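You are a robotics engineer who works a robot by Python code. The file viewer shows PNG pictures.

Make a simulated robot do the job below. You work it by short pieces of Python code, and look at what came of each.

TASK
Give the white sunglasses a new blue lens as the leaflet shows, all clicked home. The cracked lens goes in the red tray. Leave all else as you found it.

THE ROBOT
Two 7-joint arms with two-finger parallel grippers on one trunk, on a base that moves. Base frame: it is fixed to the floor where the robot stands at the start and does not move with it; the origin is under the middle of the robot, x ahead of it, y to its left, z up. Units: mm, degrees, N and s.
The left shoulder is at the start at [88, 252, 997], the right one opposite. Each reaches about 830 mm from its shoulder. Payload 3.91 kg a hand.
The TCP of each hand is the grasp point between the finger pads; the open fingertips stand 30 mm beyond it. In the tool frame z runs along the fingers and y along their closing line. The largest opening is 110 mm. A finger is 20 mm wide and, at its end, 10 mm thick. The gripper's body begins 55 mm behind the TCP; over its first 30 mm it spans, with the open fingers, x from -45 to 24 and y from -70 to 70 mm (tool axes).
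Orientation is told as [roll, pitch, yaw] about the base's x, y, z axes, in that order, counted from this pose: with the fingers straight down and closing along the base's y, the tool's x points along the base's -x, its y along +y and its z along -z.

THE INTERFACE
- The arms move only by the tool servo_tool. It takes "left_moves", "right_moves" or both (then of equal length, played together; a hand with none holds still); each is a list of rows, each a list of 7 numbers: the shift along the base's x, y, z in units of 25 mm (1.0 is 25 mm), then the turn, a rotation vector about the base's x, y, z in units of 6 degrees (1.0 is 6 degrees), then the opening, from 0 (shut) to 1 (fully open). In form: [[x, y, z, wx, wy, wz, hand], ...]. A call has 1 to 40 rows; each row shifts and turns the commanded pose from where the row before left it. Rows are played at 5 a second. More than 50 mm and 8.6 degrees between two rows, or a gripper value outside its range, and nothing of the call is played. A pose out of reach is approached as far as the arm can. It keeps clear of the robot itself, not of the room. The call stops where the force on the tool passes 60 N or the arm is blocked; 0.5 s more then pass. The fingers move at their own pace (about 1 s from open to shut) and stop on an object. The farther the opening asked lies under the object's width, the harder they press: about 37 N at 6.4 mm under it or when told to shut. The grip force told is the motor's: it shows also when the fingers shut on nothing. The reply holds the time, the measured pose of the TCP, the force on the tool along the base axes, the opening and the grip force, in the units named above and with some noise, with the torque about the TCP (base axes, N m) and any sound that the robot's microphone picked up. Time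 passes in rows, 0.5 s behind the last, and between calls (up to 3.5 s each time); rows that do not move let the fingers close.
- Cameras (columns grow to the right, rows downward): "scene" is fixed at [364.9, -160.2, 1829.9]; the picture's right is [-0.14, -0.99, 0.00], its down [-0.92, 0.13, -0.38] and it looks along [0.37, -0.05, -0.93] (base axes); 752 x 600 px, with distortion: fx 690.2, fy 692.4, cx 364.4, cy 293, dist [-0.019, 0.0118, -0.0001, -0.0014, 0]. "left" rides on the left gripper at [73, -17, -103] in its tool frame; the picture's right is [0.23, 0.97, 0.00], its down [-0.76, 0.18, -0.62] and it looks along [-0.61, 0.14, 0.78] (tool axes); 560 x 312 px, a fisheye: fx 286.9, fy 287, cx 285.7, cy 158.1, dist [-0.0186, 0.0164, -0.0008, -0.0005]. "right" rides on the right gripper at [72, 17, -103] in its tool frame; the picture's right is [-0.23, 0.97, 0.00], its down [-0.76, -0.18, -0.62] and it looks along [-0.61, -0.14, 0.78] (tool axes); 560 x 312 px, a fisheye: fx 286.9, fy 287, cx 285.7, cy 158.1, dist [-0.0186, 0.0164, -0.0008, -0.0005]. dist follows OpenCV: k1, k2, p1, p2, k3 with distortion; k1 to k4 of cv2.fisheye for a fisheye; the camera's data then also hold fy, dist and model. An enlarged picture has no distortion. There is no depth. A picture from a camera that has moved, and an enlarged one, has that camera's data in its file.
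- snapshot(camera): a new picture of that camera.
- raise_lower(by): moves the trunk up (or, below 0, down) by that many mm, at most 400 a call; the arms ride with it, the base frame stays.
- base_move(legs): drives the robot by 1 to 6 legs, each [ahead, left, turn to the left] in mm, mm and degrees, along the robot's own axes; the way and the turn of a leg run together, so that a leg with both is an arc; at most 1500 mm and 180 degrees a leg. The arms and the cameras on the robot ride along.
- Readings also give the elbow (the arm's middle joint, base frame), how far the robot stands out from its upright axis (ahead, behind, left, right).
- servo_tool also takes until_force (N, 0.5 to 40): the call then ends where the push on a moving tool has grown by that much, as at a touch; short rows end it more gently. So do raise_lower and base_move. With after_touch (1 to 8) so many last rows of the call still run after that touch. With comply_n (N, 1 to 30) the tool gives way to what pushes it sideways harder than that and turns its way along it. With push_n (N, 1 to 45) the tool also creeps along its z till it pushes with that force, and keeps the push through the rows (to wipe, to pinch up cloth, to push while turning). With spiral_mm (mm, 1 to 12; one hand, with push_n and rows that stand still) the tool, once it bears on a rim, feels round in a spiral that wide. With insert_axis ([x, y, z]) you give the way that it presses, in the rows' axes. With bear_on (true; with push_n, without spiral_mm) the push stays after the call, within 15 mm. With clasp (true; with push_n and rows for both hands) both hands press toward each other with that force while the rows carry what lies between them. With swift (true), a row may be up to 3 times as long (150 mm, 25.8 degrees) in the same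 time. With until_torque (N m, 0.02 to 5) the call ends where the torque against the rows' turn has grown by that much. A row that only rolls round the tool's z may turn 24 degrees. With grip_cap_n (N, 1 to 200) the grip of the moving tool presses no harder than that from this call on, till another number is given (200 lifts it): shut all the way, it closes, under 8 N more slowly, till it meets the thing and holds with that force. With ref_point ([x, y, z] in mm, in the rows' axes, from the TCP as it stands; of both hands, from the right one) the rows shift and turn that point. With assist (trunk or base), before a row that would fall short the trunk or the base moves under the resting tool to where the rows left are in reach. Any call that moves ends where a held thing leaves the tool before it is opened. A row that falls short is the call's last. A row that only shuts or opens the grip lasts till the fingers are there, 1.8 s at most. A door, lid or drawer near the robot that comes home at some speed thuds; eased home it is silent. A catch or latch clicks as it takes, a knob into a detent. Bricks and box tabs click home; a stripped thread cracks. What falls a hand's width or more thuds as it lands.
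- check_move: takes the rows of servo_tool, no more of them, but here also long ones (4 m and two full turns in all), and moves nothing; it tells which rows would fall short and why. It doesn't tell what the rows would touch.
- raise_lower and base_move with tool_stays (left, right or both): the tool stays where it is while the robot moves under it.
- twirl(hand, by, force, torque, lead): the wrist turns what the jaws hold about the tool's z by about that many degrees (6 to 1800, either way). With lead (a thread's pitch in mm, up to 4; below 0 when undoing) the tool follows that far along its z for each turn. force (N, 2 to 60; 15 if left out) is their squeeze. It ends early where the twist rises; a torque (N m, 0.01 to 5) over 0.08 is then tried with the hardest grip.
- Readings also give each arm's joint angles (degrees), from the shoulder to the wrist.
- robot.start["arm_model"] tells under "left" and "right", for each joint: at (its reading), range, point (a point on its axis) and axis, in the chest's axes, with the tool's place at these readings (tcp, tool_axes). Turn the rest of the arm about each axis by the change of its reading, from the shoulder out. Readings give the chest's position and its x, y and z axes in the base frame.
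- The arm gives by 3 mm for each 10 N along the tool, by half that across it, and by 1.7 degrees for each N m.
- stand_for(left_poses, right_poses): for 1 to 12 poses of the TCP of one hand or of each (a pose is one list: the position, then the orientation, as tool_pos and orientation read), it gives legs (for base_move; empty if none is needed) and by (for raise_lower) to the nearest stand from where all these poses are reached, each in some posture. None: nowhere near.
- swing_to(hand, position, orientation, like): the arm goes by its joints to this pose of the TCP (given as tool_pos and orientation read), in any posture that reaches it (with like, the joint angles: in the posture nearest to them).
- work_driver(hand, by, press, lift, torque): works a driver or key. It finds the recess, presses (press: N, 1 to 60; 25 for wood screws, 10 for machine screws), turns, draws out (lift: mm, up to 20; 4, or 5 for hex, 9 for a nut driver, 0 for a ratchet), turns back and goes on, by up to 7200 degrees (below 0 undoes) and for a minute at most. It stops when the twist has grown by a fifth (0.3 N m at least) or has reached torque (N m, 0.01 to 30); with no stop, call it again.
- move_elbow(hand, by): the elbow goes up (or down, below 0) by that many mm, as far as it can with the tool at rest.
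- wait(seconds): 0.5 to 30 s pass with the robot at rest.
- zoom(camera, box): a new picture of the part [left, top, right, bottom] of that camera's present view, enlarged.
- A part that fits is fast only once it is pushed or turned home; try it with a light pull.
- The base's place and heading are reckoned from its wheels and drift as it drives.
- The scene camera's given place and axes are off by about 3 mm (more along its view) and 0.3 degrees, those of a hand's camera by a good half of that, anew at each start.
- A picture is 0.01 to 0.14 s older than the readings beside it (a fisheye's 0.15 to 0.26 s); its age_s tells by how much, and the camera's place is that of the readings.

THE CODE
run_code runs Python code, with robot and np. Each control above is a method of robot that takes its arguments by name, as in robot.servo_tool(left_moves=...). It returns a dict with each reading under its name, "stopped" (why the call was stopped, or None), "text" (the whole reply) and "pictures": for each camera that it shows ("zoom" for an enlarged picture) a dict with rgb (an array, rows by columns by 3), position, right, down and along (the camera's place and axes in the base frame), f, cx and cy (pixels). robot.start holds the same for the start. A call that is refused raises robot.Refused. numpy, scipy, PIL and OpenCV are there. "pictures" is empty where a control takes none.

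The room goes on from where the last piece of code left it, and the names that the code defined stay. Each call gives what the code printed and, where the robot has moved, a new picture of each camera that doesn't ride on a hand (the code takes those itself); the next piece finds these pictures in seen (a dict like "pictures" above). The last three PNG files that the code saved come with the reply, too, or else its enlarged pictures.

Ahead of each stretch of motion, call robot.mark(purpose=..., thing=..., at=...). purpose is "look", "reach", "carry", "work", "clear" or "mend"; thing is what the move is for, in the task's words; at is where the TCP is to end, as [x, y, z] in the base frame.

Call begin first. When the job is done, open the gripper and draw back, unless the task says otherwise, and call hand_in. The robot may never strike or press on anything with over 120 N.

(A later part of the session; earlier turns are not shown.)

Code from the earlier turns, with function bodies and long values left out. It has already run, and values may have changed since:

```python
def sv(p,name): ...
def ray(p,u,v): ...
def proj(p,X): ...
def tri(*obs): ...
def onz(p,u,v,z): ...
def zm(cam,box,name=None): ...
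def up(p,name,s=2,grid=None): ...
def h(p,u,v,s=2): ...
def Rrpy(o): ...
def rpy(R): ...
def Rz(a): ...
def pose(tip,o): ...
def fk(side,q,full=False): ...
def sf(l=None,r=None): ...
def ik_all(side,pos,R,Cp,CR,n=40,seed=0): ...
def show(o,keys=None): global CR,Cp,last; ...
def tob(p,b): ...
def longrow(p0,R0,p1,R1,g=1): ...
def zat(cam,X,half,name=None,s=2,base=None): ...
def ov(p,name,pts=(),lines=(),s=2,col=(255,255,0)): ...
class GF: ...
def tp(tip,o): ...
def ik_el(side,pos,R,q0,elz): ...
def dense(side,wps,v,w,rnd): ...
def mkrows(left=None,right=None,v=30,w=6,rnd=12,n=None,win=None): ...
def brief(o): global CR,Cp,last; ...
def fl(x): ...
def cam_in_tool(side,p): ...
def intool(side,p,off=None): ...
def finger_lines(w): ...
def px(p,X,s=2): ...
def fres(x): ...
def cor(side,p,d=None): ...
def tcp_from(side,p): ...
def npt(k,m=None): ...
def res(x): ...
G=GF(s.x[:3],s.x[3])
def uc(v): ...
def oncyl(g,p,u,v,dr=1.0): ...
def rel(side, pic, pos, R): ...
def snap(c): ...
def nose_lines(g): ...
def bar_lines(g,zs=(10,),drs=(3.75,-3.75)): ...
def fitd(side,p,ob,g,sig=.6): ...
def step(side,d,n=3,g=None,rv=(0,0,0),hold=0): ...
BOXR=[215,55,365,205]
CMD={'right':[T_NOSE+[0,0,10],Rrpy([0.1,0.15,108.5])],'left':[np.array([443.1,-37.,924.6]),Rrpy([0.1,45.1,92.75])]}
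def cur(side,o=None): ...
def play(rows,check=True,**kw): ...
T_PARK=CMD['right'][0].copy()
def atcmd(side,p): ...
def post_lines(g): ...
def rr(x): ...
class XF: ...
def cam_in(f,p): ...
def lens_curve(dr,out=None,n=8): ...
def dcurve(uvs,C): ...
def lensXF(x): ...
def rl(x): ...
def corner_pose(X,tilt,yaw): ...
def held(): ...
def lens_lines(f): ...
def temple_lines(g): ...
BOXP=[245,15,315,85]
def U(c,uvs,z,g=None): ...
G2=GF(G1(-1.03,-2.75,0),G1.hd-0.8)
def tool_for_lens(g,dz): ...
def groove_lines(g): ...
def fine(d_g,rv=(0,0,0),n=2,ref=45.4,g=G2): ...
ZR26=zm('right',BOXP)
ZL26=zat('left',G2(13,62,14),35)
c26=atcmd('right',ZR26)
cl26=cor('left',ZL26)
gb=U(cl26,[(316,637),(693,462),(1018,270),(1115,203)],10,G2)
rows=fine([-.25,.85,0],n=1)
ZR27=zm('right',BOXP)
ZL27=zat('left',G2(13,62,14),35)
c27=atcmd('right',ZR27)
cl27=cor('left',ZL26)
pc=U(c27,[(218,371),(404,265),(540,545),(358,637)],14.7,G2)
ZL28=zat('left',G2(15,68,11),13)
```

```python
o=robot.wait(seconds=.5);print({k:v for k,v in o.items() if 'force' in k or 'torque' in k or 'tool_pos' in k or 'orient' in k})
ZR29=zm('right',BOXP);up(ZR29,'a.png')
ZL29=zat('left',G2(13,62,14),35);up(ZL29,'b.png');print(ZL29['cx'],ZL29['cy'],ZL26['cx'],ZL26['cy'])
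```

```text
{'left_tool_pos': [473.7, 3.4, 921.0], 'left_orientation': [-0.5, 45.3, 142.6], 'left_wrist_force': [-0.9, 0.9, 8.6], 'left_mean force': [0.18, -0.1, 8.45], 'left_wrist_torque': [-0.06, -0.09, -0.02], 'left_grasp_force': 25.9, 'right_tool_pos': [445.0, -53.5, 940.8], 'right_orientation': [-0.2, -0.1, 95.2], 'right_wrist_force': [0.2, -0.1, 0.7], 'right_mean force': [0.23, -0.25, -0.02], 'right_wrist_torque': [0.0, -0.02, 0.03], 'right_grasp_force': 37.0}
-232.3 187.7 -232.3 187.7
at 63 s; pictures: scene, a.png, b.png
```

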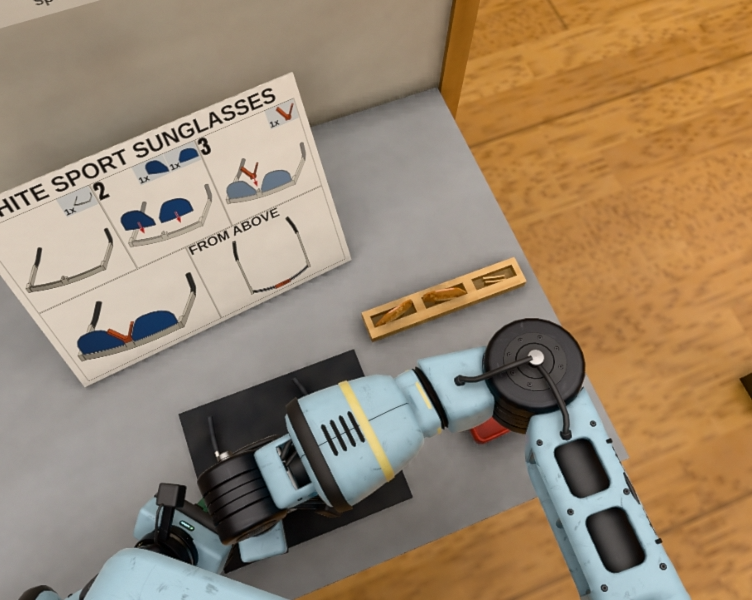

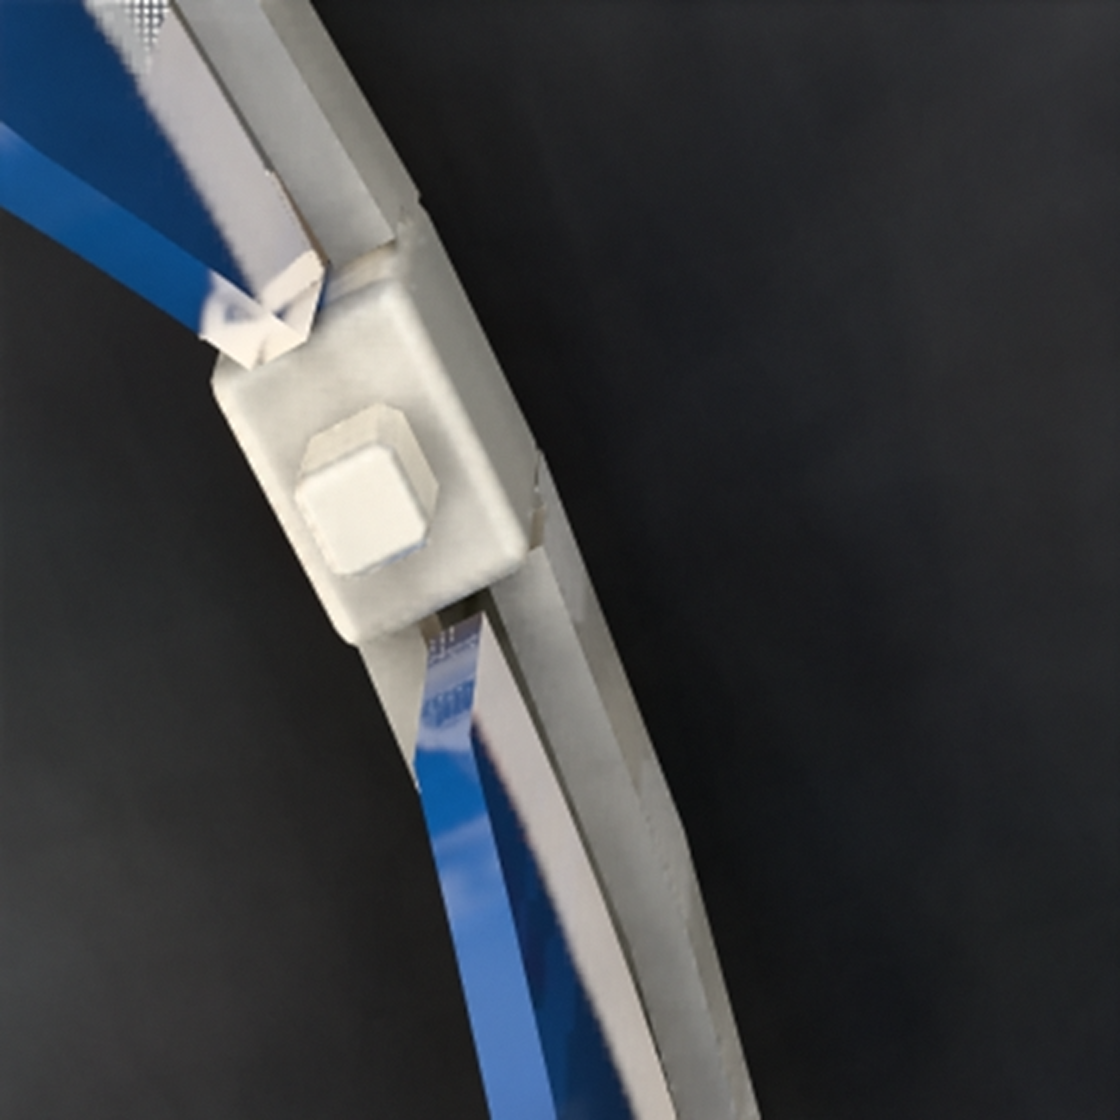

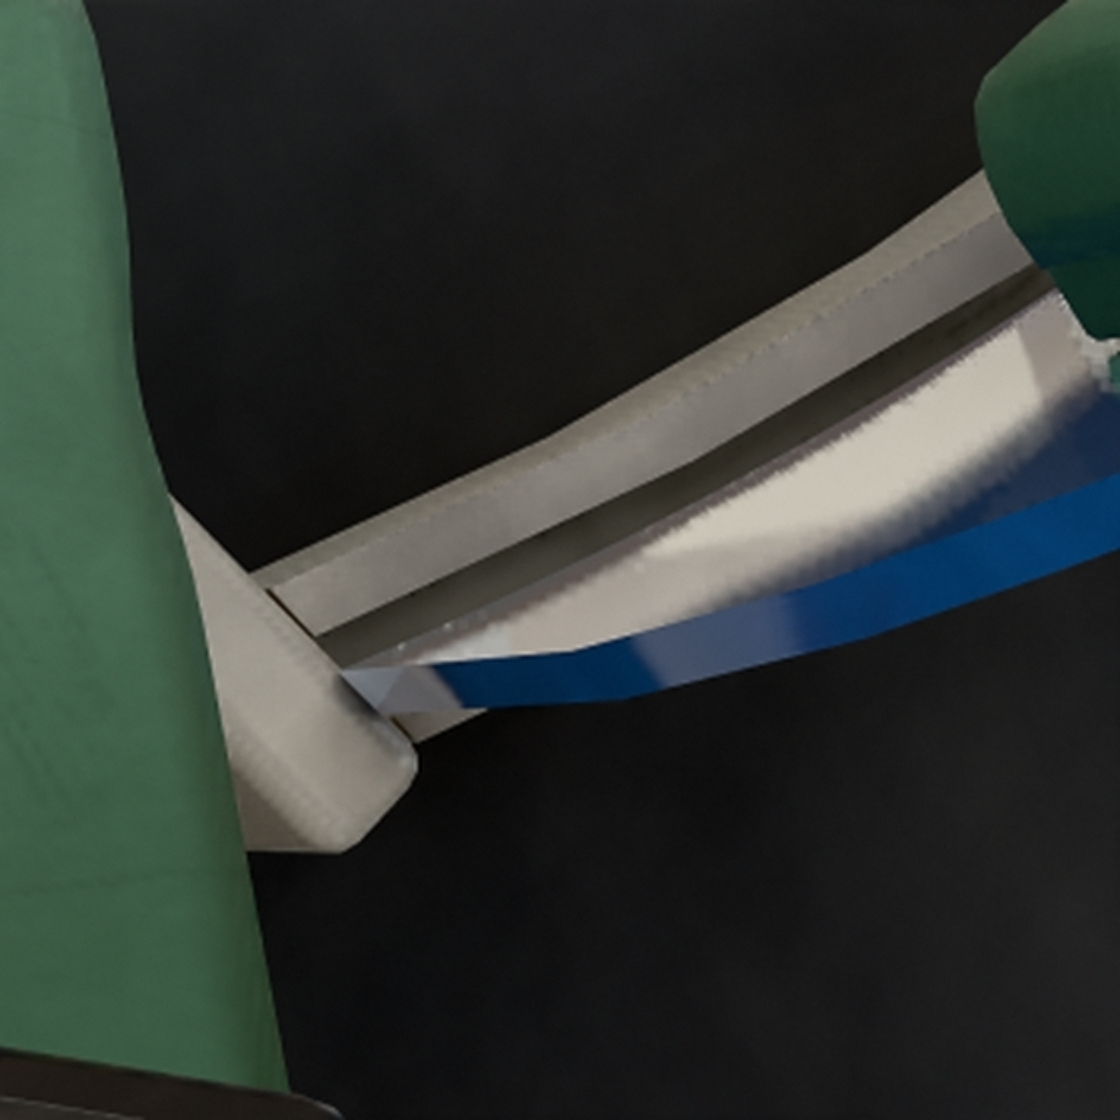

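```python
c29=atcmd('right',ZR29)
pc=U(c29,[(207,383),(392,275),(529,558),(347,649)],14.7,G2);print('post',pc.mean(0))
print('groove front',U(c29,[(486,586),(672,1100)],10,G2)-pc.mean(0),'back',U(c29,[(416,621)],10,G2)-pc.mean(0))
for z in (10,10.5,11,12):
    a=U(c29,[(430,640),(483,611)],z,G2);e=U(c29,[(560,795),(620,950),(672,1105)],z,G2)-pc.mean(0);b=U(cl27,[(340,670),(378,710),(500,595),(690,500),(1040,295)],z,G2)
    print(z,'near end rel',a.mean(0)-pc.mean(0),'front edge',e[:,0]-uc(e[:,1]),'far',b[:2].ravel(),'back edge',b[:,0]-uc(b[:,1]),b[2:,1])
```

```text
post [ 0.7   0.22 14.7 ]
groove front [[-1.2   6.7  -4.7 ]
 [ 1.15 28.56 -4.7 ]] back [[ 1.83  6.72 -4.7 ]]
10 near end rel [ 0.5   7.54 -4.7 ] front edge [-0.92 -1.11 -1.28] far [15.25 69.32 10.   13.18 69.34 10.  ] back edge [-0.01 -2.1   0.37  0.62  0.83] [62.8  54.75 38.64]
10.5 near end rel [ 0.41  7.41 -4.2 ] front edge [-1.   -1.17 -1.33] far [15.37 69.46 10.5  13.3  69.48 10.5 ] back edge [ 0.03 -2.05  0.43  0.68  0.92] [62.96 54.94 38.88]
11 near end rel [ 0.32  7.27 -3.7 ] front edge [-1.07 -1.24 -1.39] far [15.48 69.6  11.   13.42 69.62 11.  ] back edge [ 0.08 -1.99  0.48  0.75  1.01] [63.12 55.13 39.12]
12 near end rel [ 0.14  7.01 -2.7 ] front edge [-1.21 -1.37 -1.5 ] far [15.71 69.88 12.   13.66 69.9  12.  ] back edge [ 0.18 -1.88  0.59  0.88  1.18] [63.45 55.51 39.61]
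at 63 s; pictures: none, as the robot has not moved
```

```python
print('good lens corner',U(c29,[(252,372),(307,341)],19,G2).mean(0)-pc.mean(0),'held lens corner',U(c29,[(413,765),(470,738)],24,G2).mean(0)-pc.mean(0))
rows=fine([.35,-.9,0],(0,0,-.5),n=2);rows['right_moves']+=[[0,0,-.7/25,0,0,0,0]]*4+[[0]*7]*2
o=play(rows,until_force=3)
ZR30=zm('right',BOXP);up(ZR30,'a.png')
ZL30=zat('left',G2(13,62,14),35);up(ZL30,'b.png')
```

```text
good lens corner [ 0.3 -5.6  4.3] held lens corner [0.48 7.52 9.3 ]
time_s: 64.6
left_tool_pos: [473.8, 3.3, 921.0]
left_orientation: [-0.5, 45.3, 142.6]
left_wrist_force: [-0.2, 0.9, 7.1]
left_mean force: [0.18, 0.74, 8.6]
left_still pressing with: 9
left_wrist_torque: [-0.06, -0.1, 0.01]
left_gripper_width: 0.0
left_grasp_force: 26.4
left_joint angles: [66.5, 48.5, -73.5, 133.4, -148.0, 58.1, 37.3]
left_elbow: [228.5, 357.8, 1036.4]
right_tool_pos: [445.8, -53.8, 937.5]
right_orientation: [-0.2, -0.1, 94.7]
right_wrist_force: [0.7, 0.3, -1.2]
right_mean force: [-0.4, 0.0, 0.14]
right_wrist_torque: [0.05, 0.01, 0.02]
right_gripper_width: 1.8
right_grasp_force: 36.6
right_joint angles: [103.1, 8.7, -95.6, 106.0, 81.5, -85.4, 14.1]
right_elbow: [516.5, -356.2, 1158.3]
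right joints allow a turn about the tool's z of: [170.0, -180.0]
chest position: [121.1, -151.2, 1204.6]
stopped: None
right cmd [446.24 -54.11 937.46] read-cmd [-0.44  0.31  0.04]
at 65 s; pictures: scene, a.png, b.png
```

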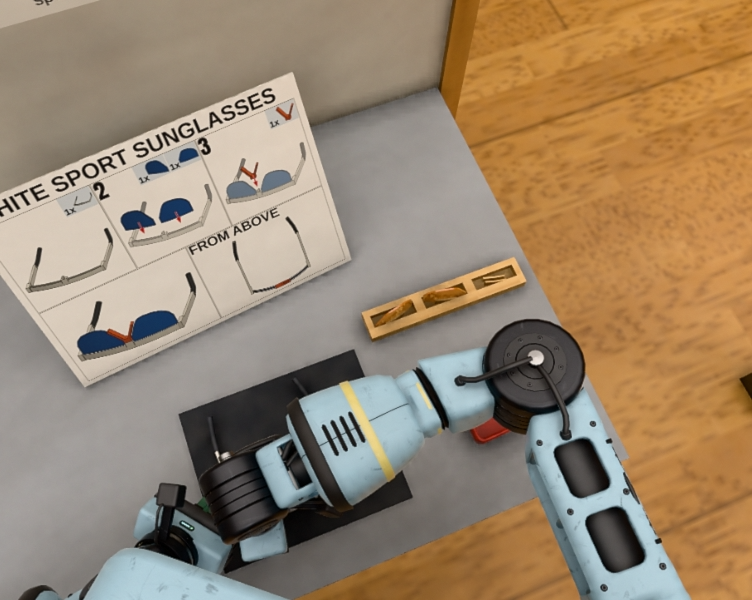

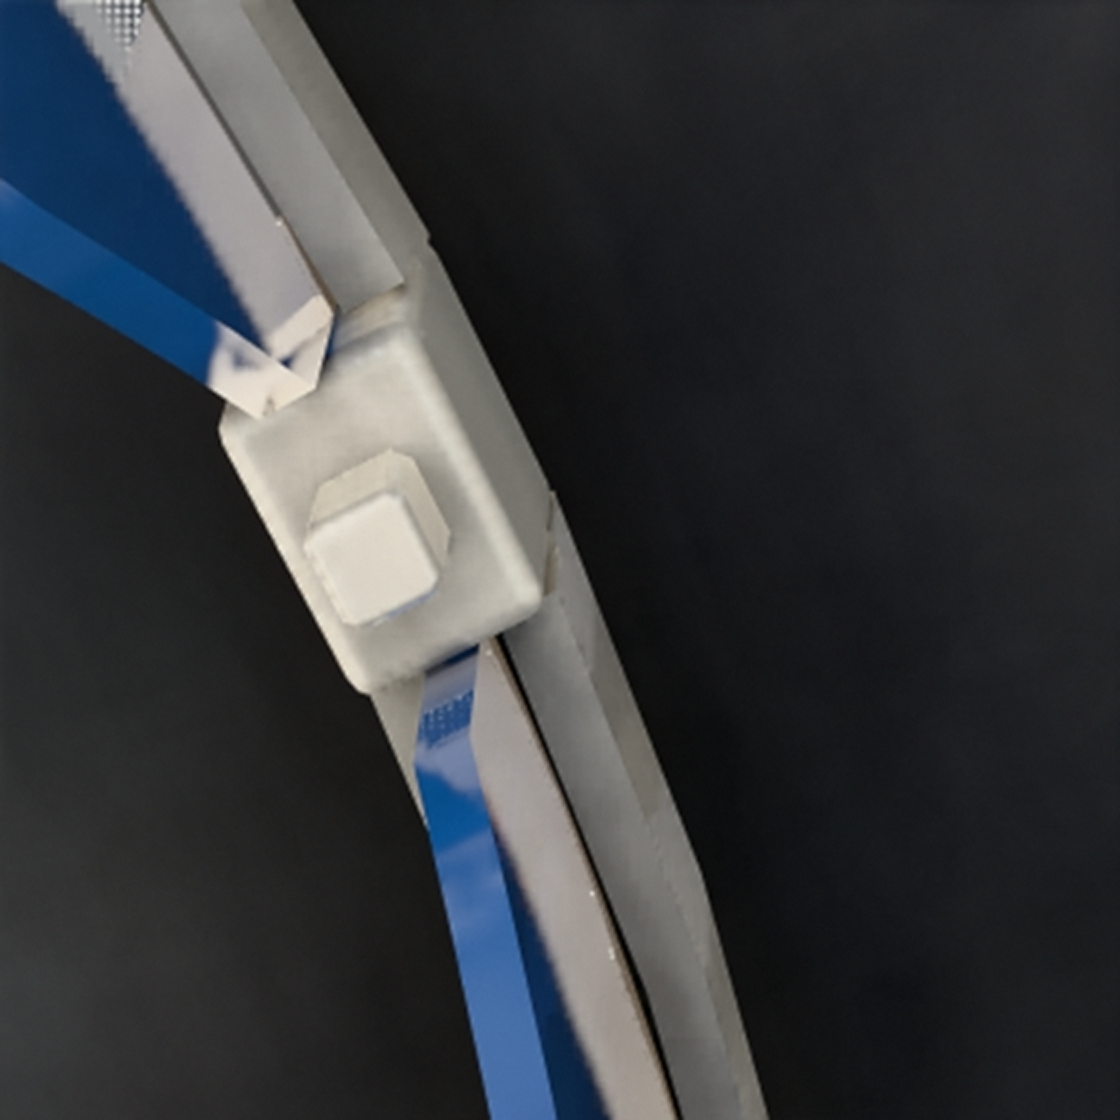

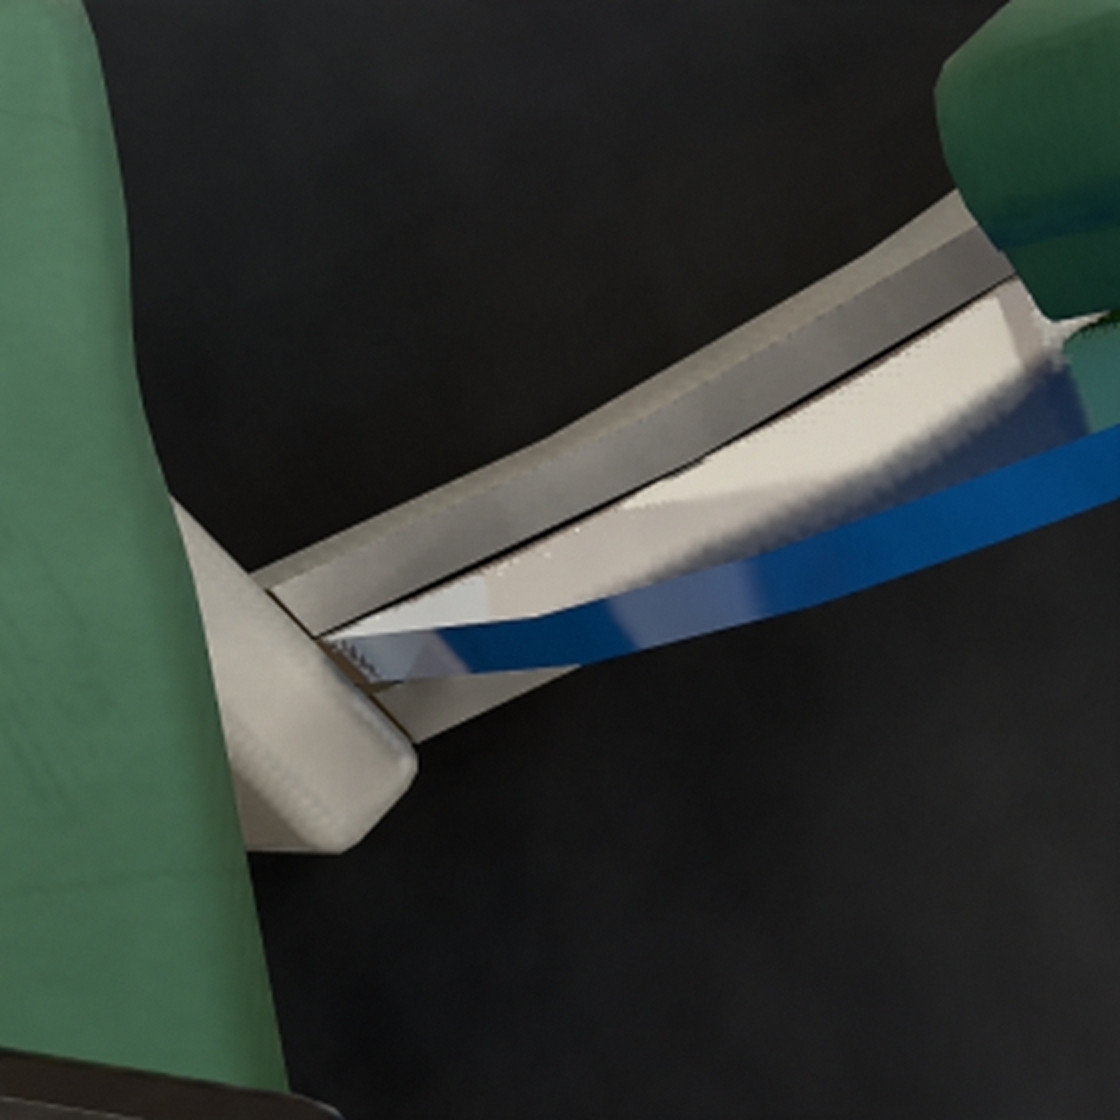

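```python
o=play({'right_moves':[[0,0,-1/25,0,0,0,0]]*12},until_force=15)
ZR31=zm('right',BOXP);up(ZR31,'a.png')
ZL31=zat('left',G2(13,62,14),35);up(ZL31,'b.png')
```

```text
time_s: 67.3
left_tool_pos: [473.7, 3.3, 920.9]
left_orientation: [-0.6, 45.4, 142.6]
left_wrist_force: [-0.6, 0.4, 10.0]
left_still pressing with: 9
left_wrist_torque: [-0.02, -0.1, 0.06]
left_gripper_width: 0.0
left_grasp_force: 26.7
left_joint angles: [66.4, 48.5, -73.4, 133.4, -148.1, 58.1, 37.3]
left_elbow: [228.5, 357.8, 1036.4]
right_tool_pos: [445.9, -52.9, 934.6]
right_orientation: [-0.1, -0.2, 94.7]
right_wrist_force: [-1.5, 0.8, -1.2]
right_wrist_torque: [-0.01, 0.07, 0.0]
right_gripper_width: 1.8
right_grasp_force: 37.0
right_joint angles: [102.7, 8.7, -95.7, 105.8, 81.2, -85.3, 13.9]
right_elbow: [516.6, -353.6, 1154.0]
right joints allow a turn about the tool's z of: [170.0, -180.0]
chest position: [120.9, -151.2, 1204.5]
heard: snap
stopped in row 11 (right hand): the force on the tool changed by as much as was asked; the commanded pose now lies on the row's line, as far along as the tool got
stopped: stopped in row 11 (right hand): the force on the tool changed by as much as was asked; the commanded pose now lies on the row's line, as far along as the tool got
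right cmd [446.24 -54.11 925.46] read-cmd [-0.34  1.21  9.14]
  (cmd reset to reading)
at 67 s; pictures: scene, a.png, b.png
```

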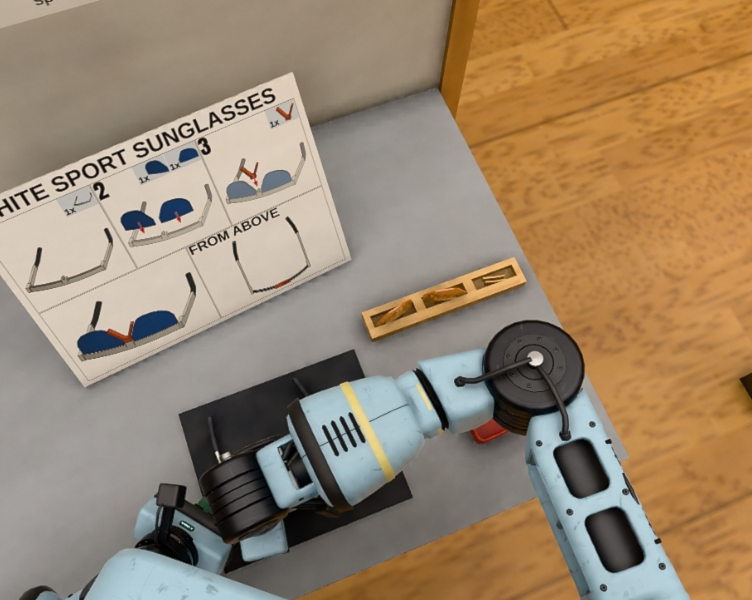

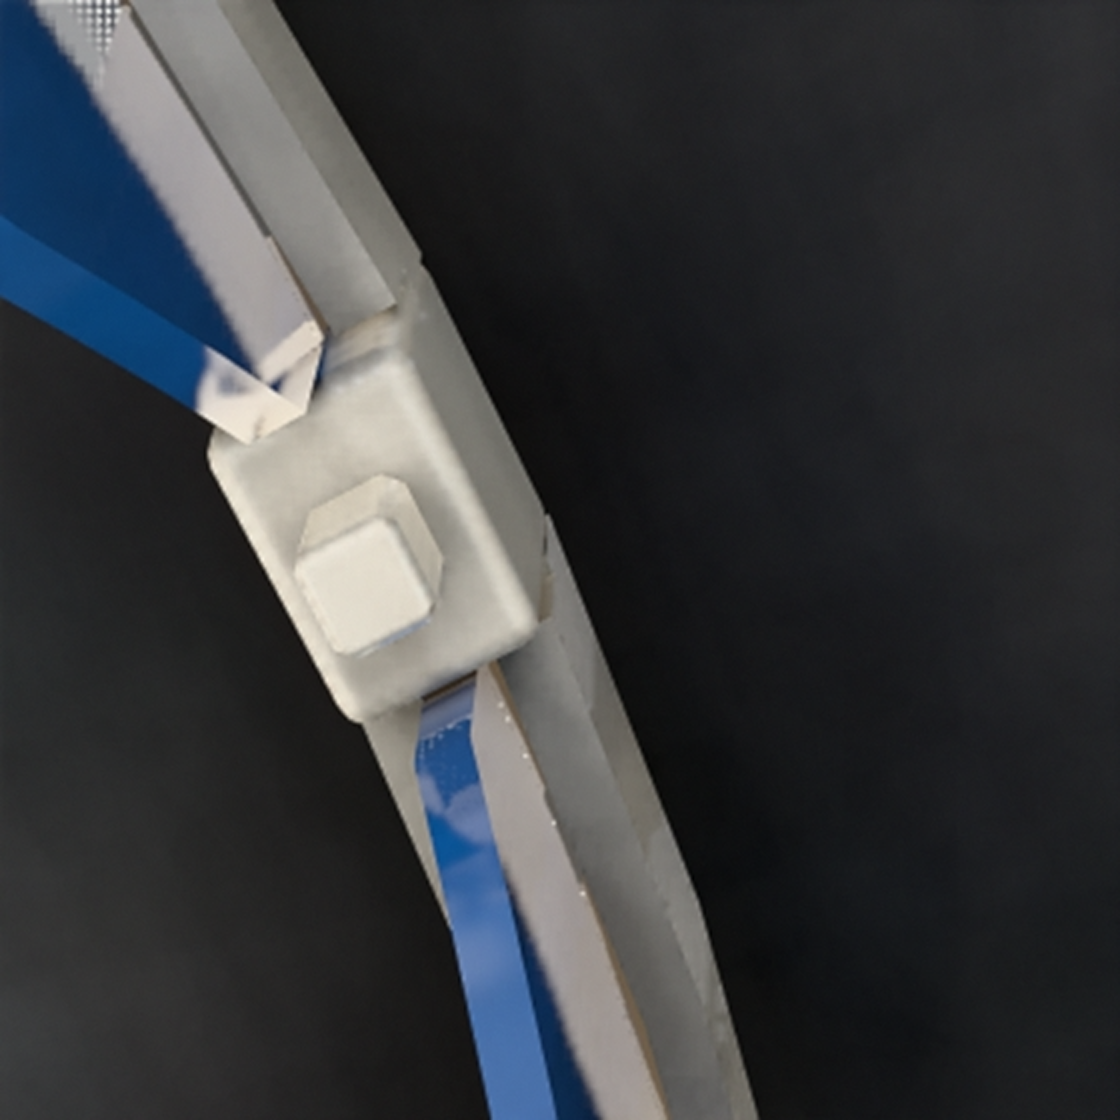

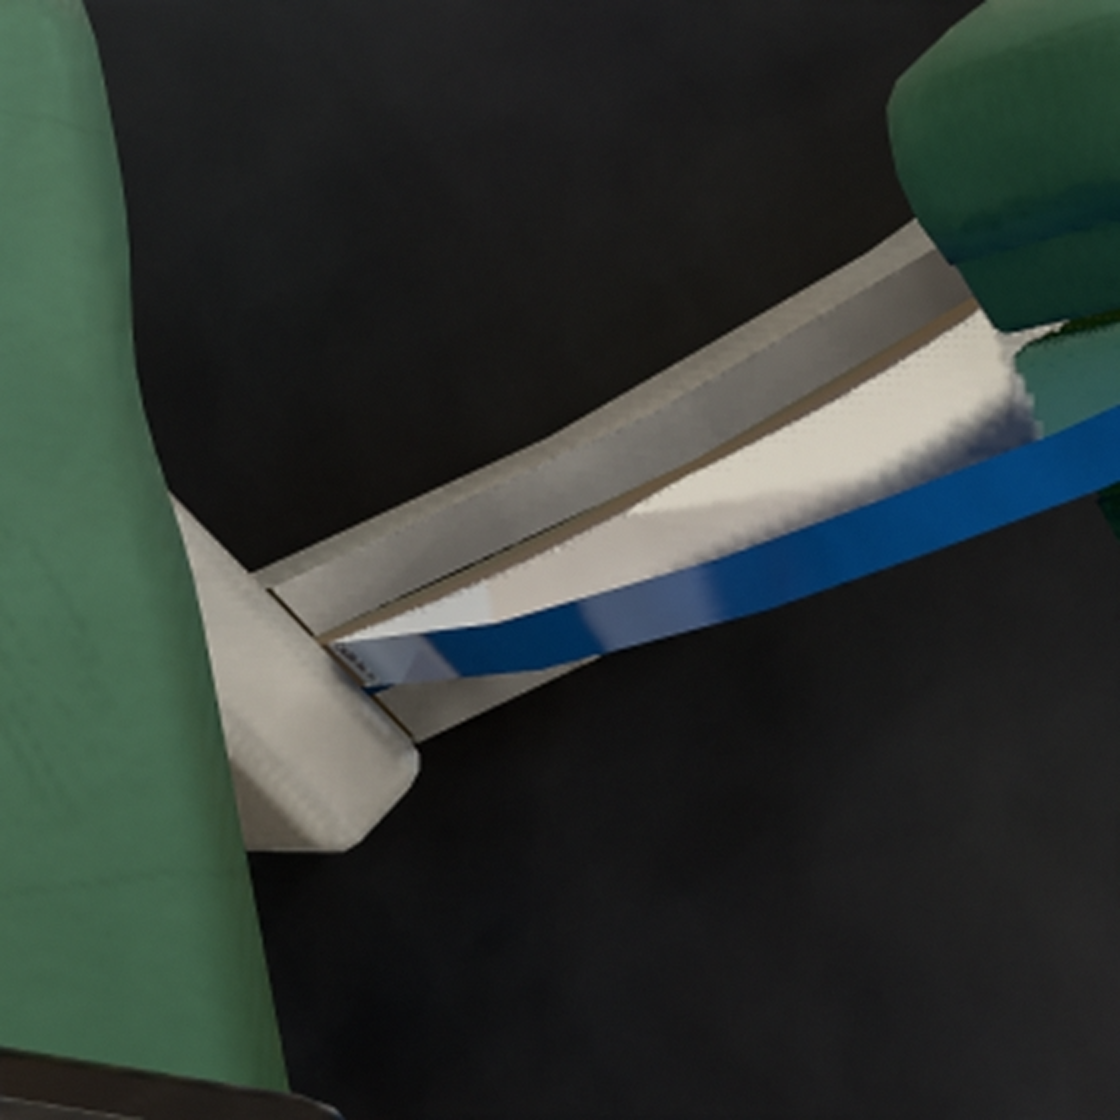

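```python
robot.mark(purpose='work',thing='new blue lens (light pull to check)',at=fl(CMD['right'][0]+[0,0,.7]))
o=play({'right_moves':[[0,0,.7/25,0,0,0,0]]+[[0]*7]*4},check=False)
ZR32=zm('right',BOXP);up(ZR32,'a.png')
ZL32=zat('left',G2(13,62,14),35);up(ZL32,'b.png')
```

```text
time_s: 68.4
left_tool_pos: [473.8, 3.3, 920.9]
left_orientation: [-0.5, 45.4, 142.6]
left_wrist_force: [-0.5, 1.3, 9.8]
left_mean force: [-0.22, 0.46, 9.53]
left_still pressing with: 9
left_wrist_torque: [-0.06, -0.1, 0.02]
left_gripper_width: 0.0
left_grasp_force: 26.2
left_joint angles: [66.3, 48.5, -73.4, 133.4, -148.1, 58.1, 37.3]
left_elbow: [228.5, 357.8, 1036.4]
right_tool_pos: [446.0, -52.9, 934.6]
right_orientation: [-0.1, -0.2, 94.7]
right_wrist_force: [0.5, -1.1, -0.9]
right_mean force: [-1.43, 0.65, -1.03]
right_wrist_torque: [-0.02, 0.03, 0.06]
right_gripper_width: 1.8
right_grasp_force: 36.6
right_joint angles: [102.7, 8.7, -95.7, 105.9, 81.1, -85.3, 14.0]
right_elbow: [516.6, -353.6, 1154.0]
right joints allow a turn about the tool's z of: [170.0, -180.0]
chest position: [120.9, -151.1, 1204.6]
stopped: None
right cmd [445.9 -52.9 935.3] read-cmd [ 0.1  0.  -0.7]
at 68 s; pictures: scene, a.png, b.png
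```

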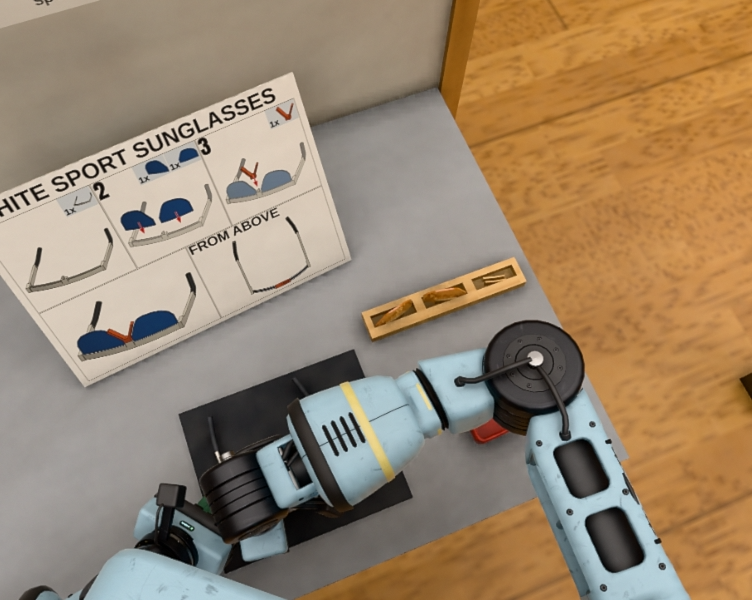

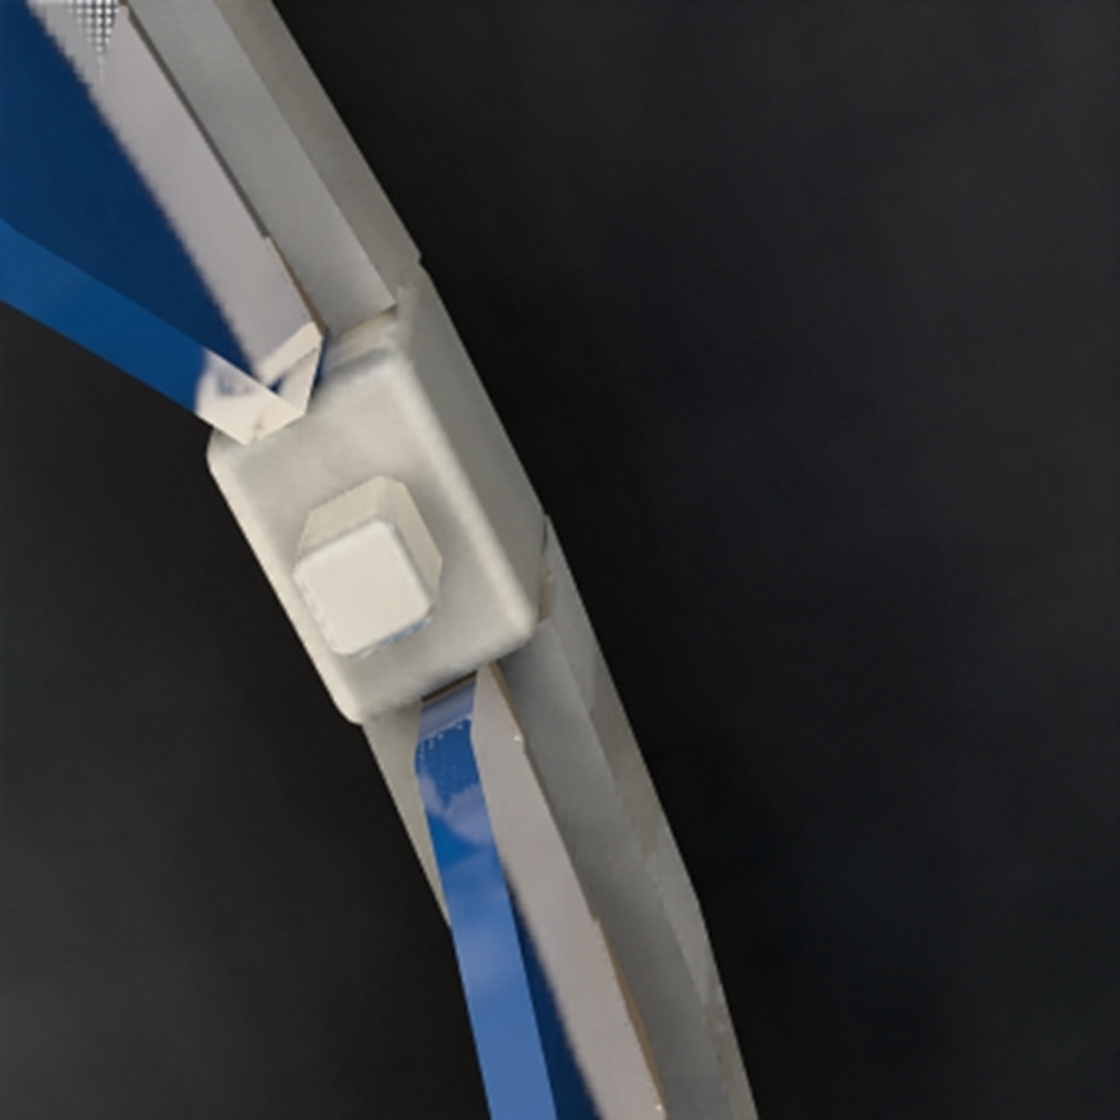

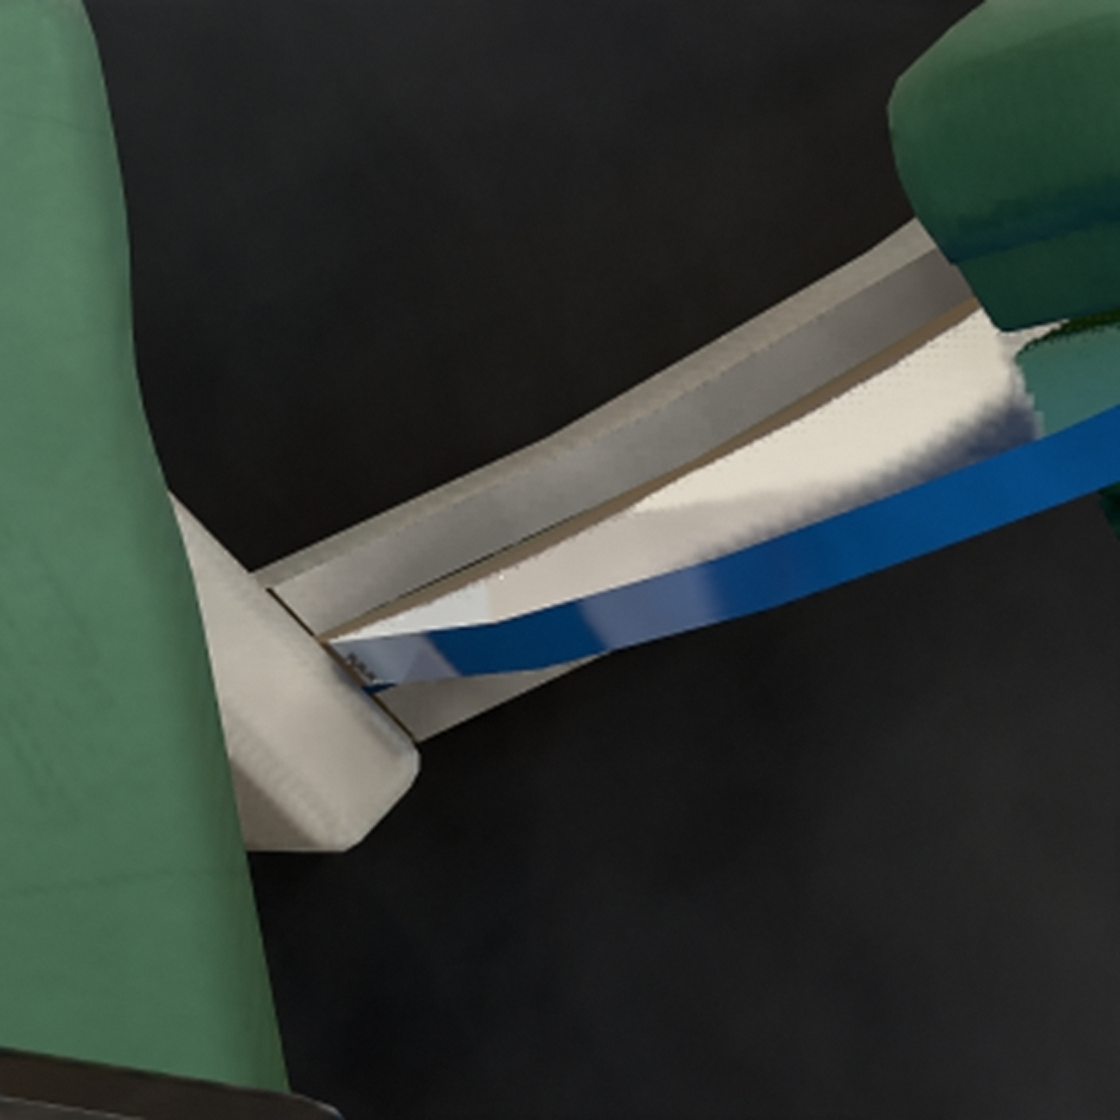

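```python
o=play({'right_moves':[[0,0,.7/25,0,0,0,0]]+[[0]*7]*3},check=False)
ZR33=zm('right',BOXP);up(ZR33,'a.png',1)
ZL33=zm('left',[320,0,400,55]);up(ZL33,'b.png')
```

```text
time_s: 69.3
left_tool_pos: [473.8, 3.2, 921.0]
left_orientation: [-0.4, 45.3, 142.6]
left_wrist_force: [-0.3, 0.5, 7.9]
left_mean force: [-0.56, 0.03, 8.56]
left_still pressing with: 9
left_wrist_torque: [-0.02, -0.08, 0.01]
left_gripper_width: 0.0
left_grasp_force: 26.6
left_joint angles: [66.4, 48.4, -73.4, 133.4, -147.9, 58.2, 37.3]
left_elbow: [228.5, 357.8, 1036.4]
right_tool_pos: [445.9, -52.8, 934.7]
right_orientation: [-0.1, 0.0, 94.7]
right_wrist_force: [0.9, 1.6, -3.4]
right_mean force: [0.75, 0.96, -3.48]
right_wrist_torque: [-0.07, 0.05, 0.02]
right_gripper_width: 1.8
right_grasp_force: 37.7
right_joint angles: [102.7, 8.6, -95.7, 105.8, 81.2, -85.5, 14.1]
right_elbow: [517.6, -354.3, 1155.0]
right joints allow a turn about the tool's z of: [170.0, -180.0]
chest position: [121.3, -151.1, 1204.6]
stopped: None
right cmd [445.9 -52.9 936. ] read-cmd [ 0.   0.1 -1.3]
at 69 s; pictures: scene, a.png, b.png
```

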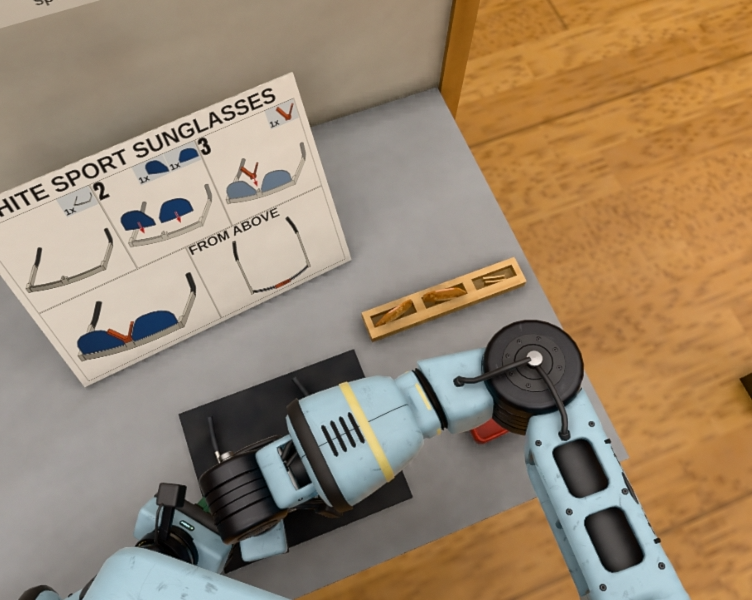

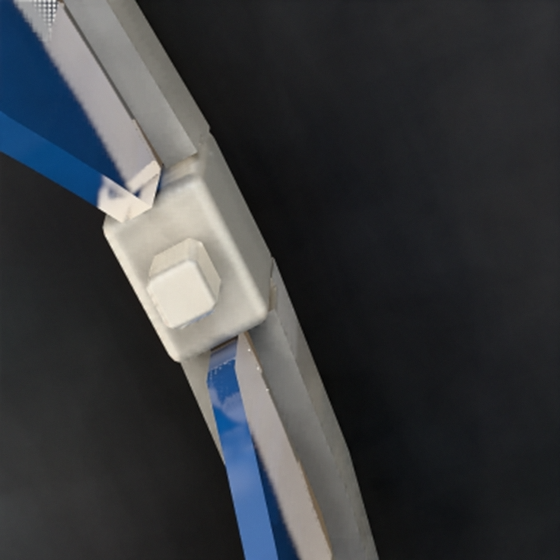

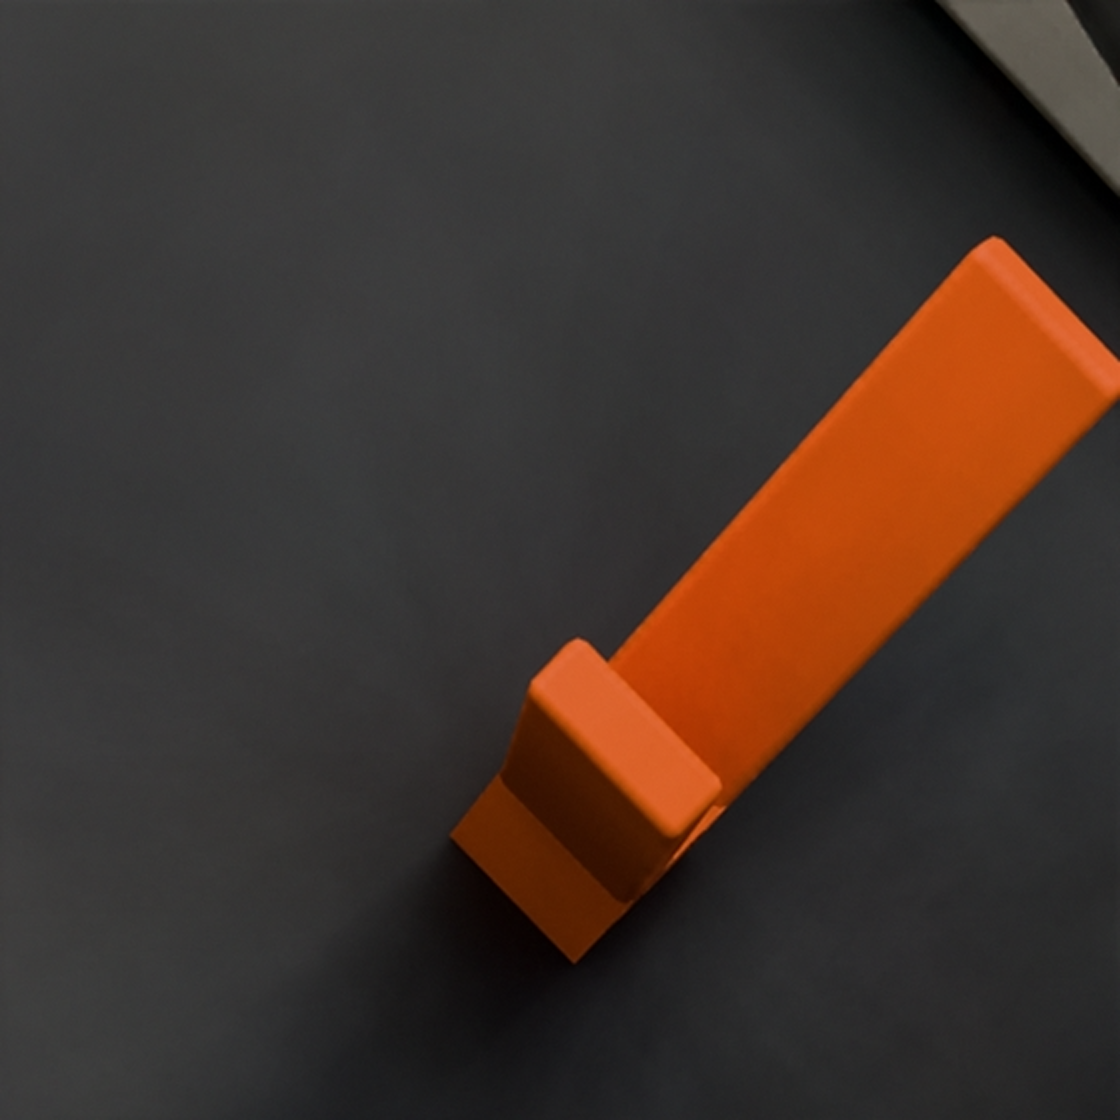

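```python
robot.mark(purpose='clear',thing='new blue lens',at=fl(CMD['right'][0]+[0,0,40]))
o=play({'right_moves':[[0,0,-1.1/25,0,0,0,0],[0,0,0,0,0,0,.16]]},check=False)
CMD['right'][0]=np.array([445.9,-53.6,935.]);CMD['right'][1]=Rrpy([-.1,-.1,94.7])
pr,Rr=cur('right')
RN=Rrpy([0,0,108.5])
rows=mkrows(right=[(pr+[0,0,42],Rr,.2),(T_PARK+[0,0,56],RN,.24),(T_PARK+[0,0,7],RN,.2)],v=15,w=4,rnd=7)
rows['right_moves']+=[[0]*6+[.2]]
robot.mark(purpose='reach',thing='nose piece of the white sunglasses',at=fl(T_PARK))
o=play(rows)
GN=GF(G(60,-15,-14.7),18.5)
ZR34=zm('right',BOXR);ov(atcmd('right',ZR34),'a.png',lines=nose_lines(GN))
up(ZR34,'b.png')
```

```text
time_s: 70.1
left_tool_pos: [473.8, 3.1, 921.0]
left_orientation: [-0.5, 45.4, 142.6]
left_wrist_force: [-0.7, 1.3, 9.9]
left_still pressing with: 9
left_wrist_torque: [-0.06, -0.12, 0.02]
left_gripper_width: 0.0
left_grasp_force: 26.5
left_joint angles: [66.4, 48.4, -73.4, 133.3, -148.0, 58.1, 37.2]
left_elbow: [228.5, 357.8, 1036.4]
right_tool_pos: [446.1, -53.8, 935.1]
right_orientation: [-0.2, 0.0, 94.7]
right_wrist_force: [-0.3, 0.0, -0.5]
right_wrist_torque: [0.03, 0.02, 0.04]
right_gripper_width: 17.6
right_grasp_force: 0.1
right_joint angles: [102.8, 8.6, -95.7, 105.8, 81.2, -85.5, 14.0]
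right_elbow: [517.0, -353.6, 1152.5]
right joints allow a turn about the tool's z of: [170.0, -180.0]
chest position: [120.9, -151.2, 1204.7]
stopped: None
right cmd [445.9 -52.9 934.9] read-cmd [ 0.2 -0.9  0.2]
time_s: 73.5
left_tool_pos: [473.8, 3.1, 921.0]
left_orientation: [-0.5, 45.3, 142.6]
left_wrist_force: [-0.5, 1.4, 8.1]
left_still pressing with: 9
left_wrist_torque: [-0.05, -0.06, 0.04]
left_gripper_width: 0.0
left_grasp_force: 26.4
left_joint angles: [66.5, 48.4, -73.3, 133.5, -147.9, 58.3, 37.3]
left_elbow: [229.7, 359.1, 1038.2]
right_tool_pos: [513.4, -85.8, 921.7]
right_orientation: [0.0, -0.2, 108.5]
right_wrist_force: [-0.2, 0.8, -0.8]
right_wrist_torque: [-0.02, 0.03, 0.04]
right_gripper_width: 22.8
right_grasp_force: 0.1
right_joint angles: [102.3, 15.3, -95.7, 100.0, 81.4, -83.5, -12.1]
right_elbow: [521.4, -393.8, 1152.2]
right joints allow a turn about the tool's z of: [190.0, -160.0]
chest position: [120.1, -151.9, 1203.5]
stopped: None
right cmd [513.3  -85.33 922.85] read-cmd [ 0.1  -0.47 -1.15]
at 73 s; pictures: scene, a.png, b.png
```

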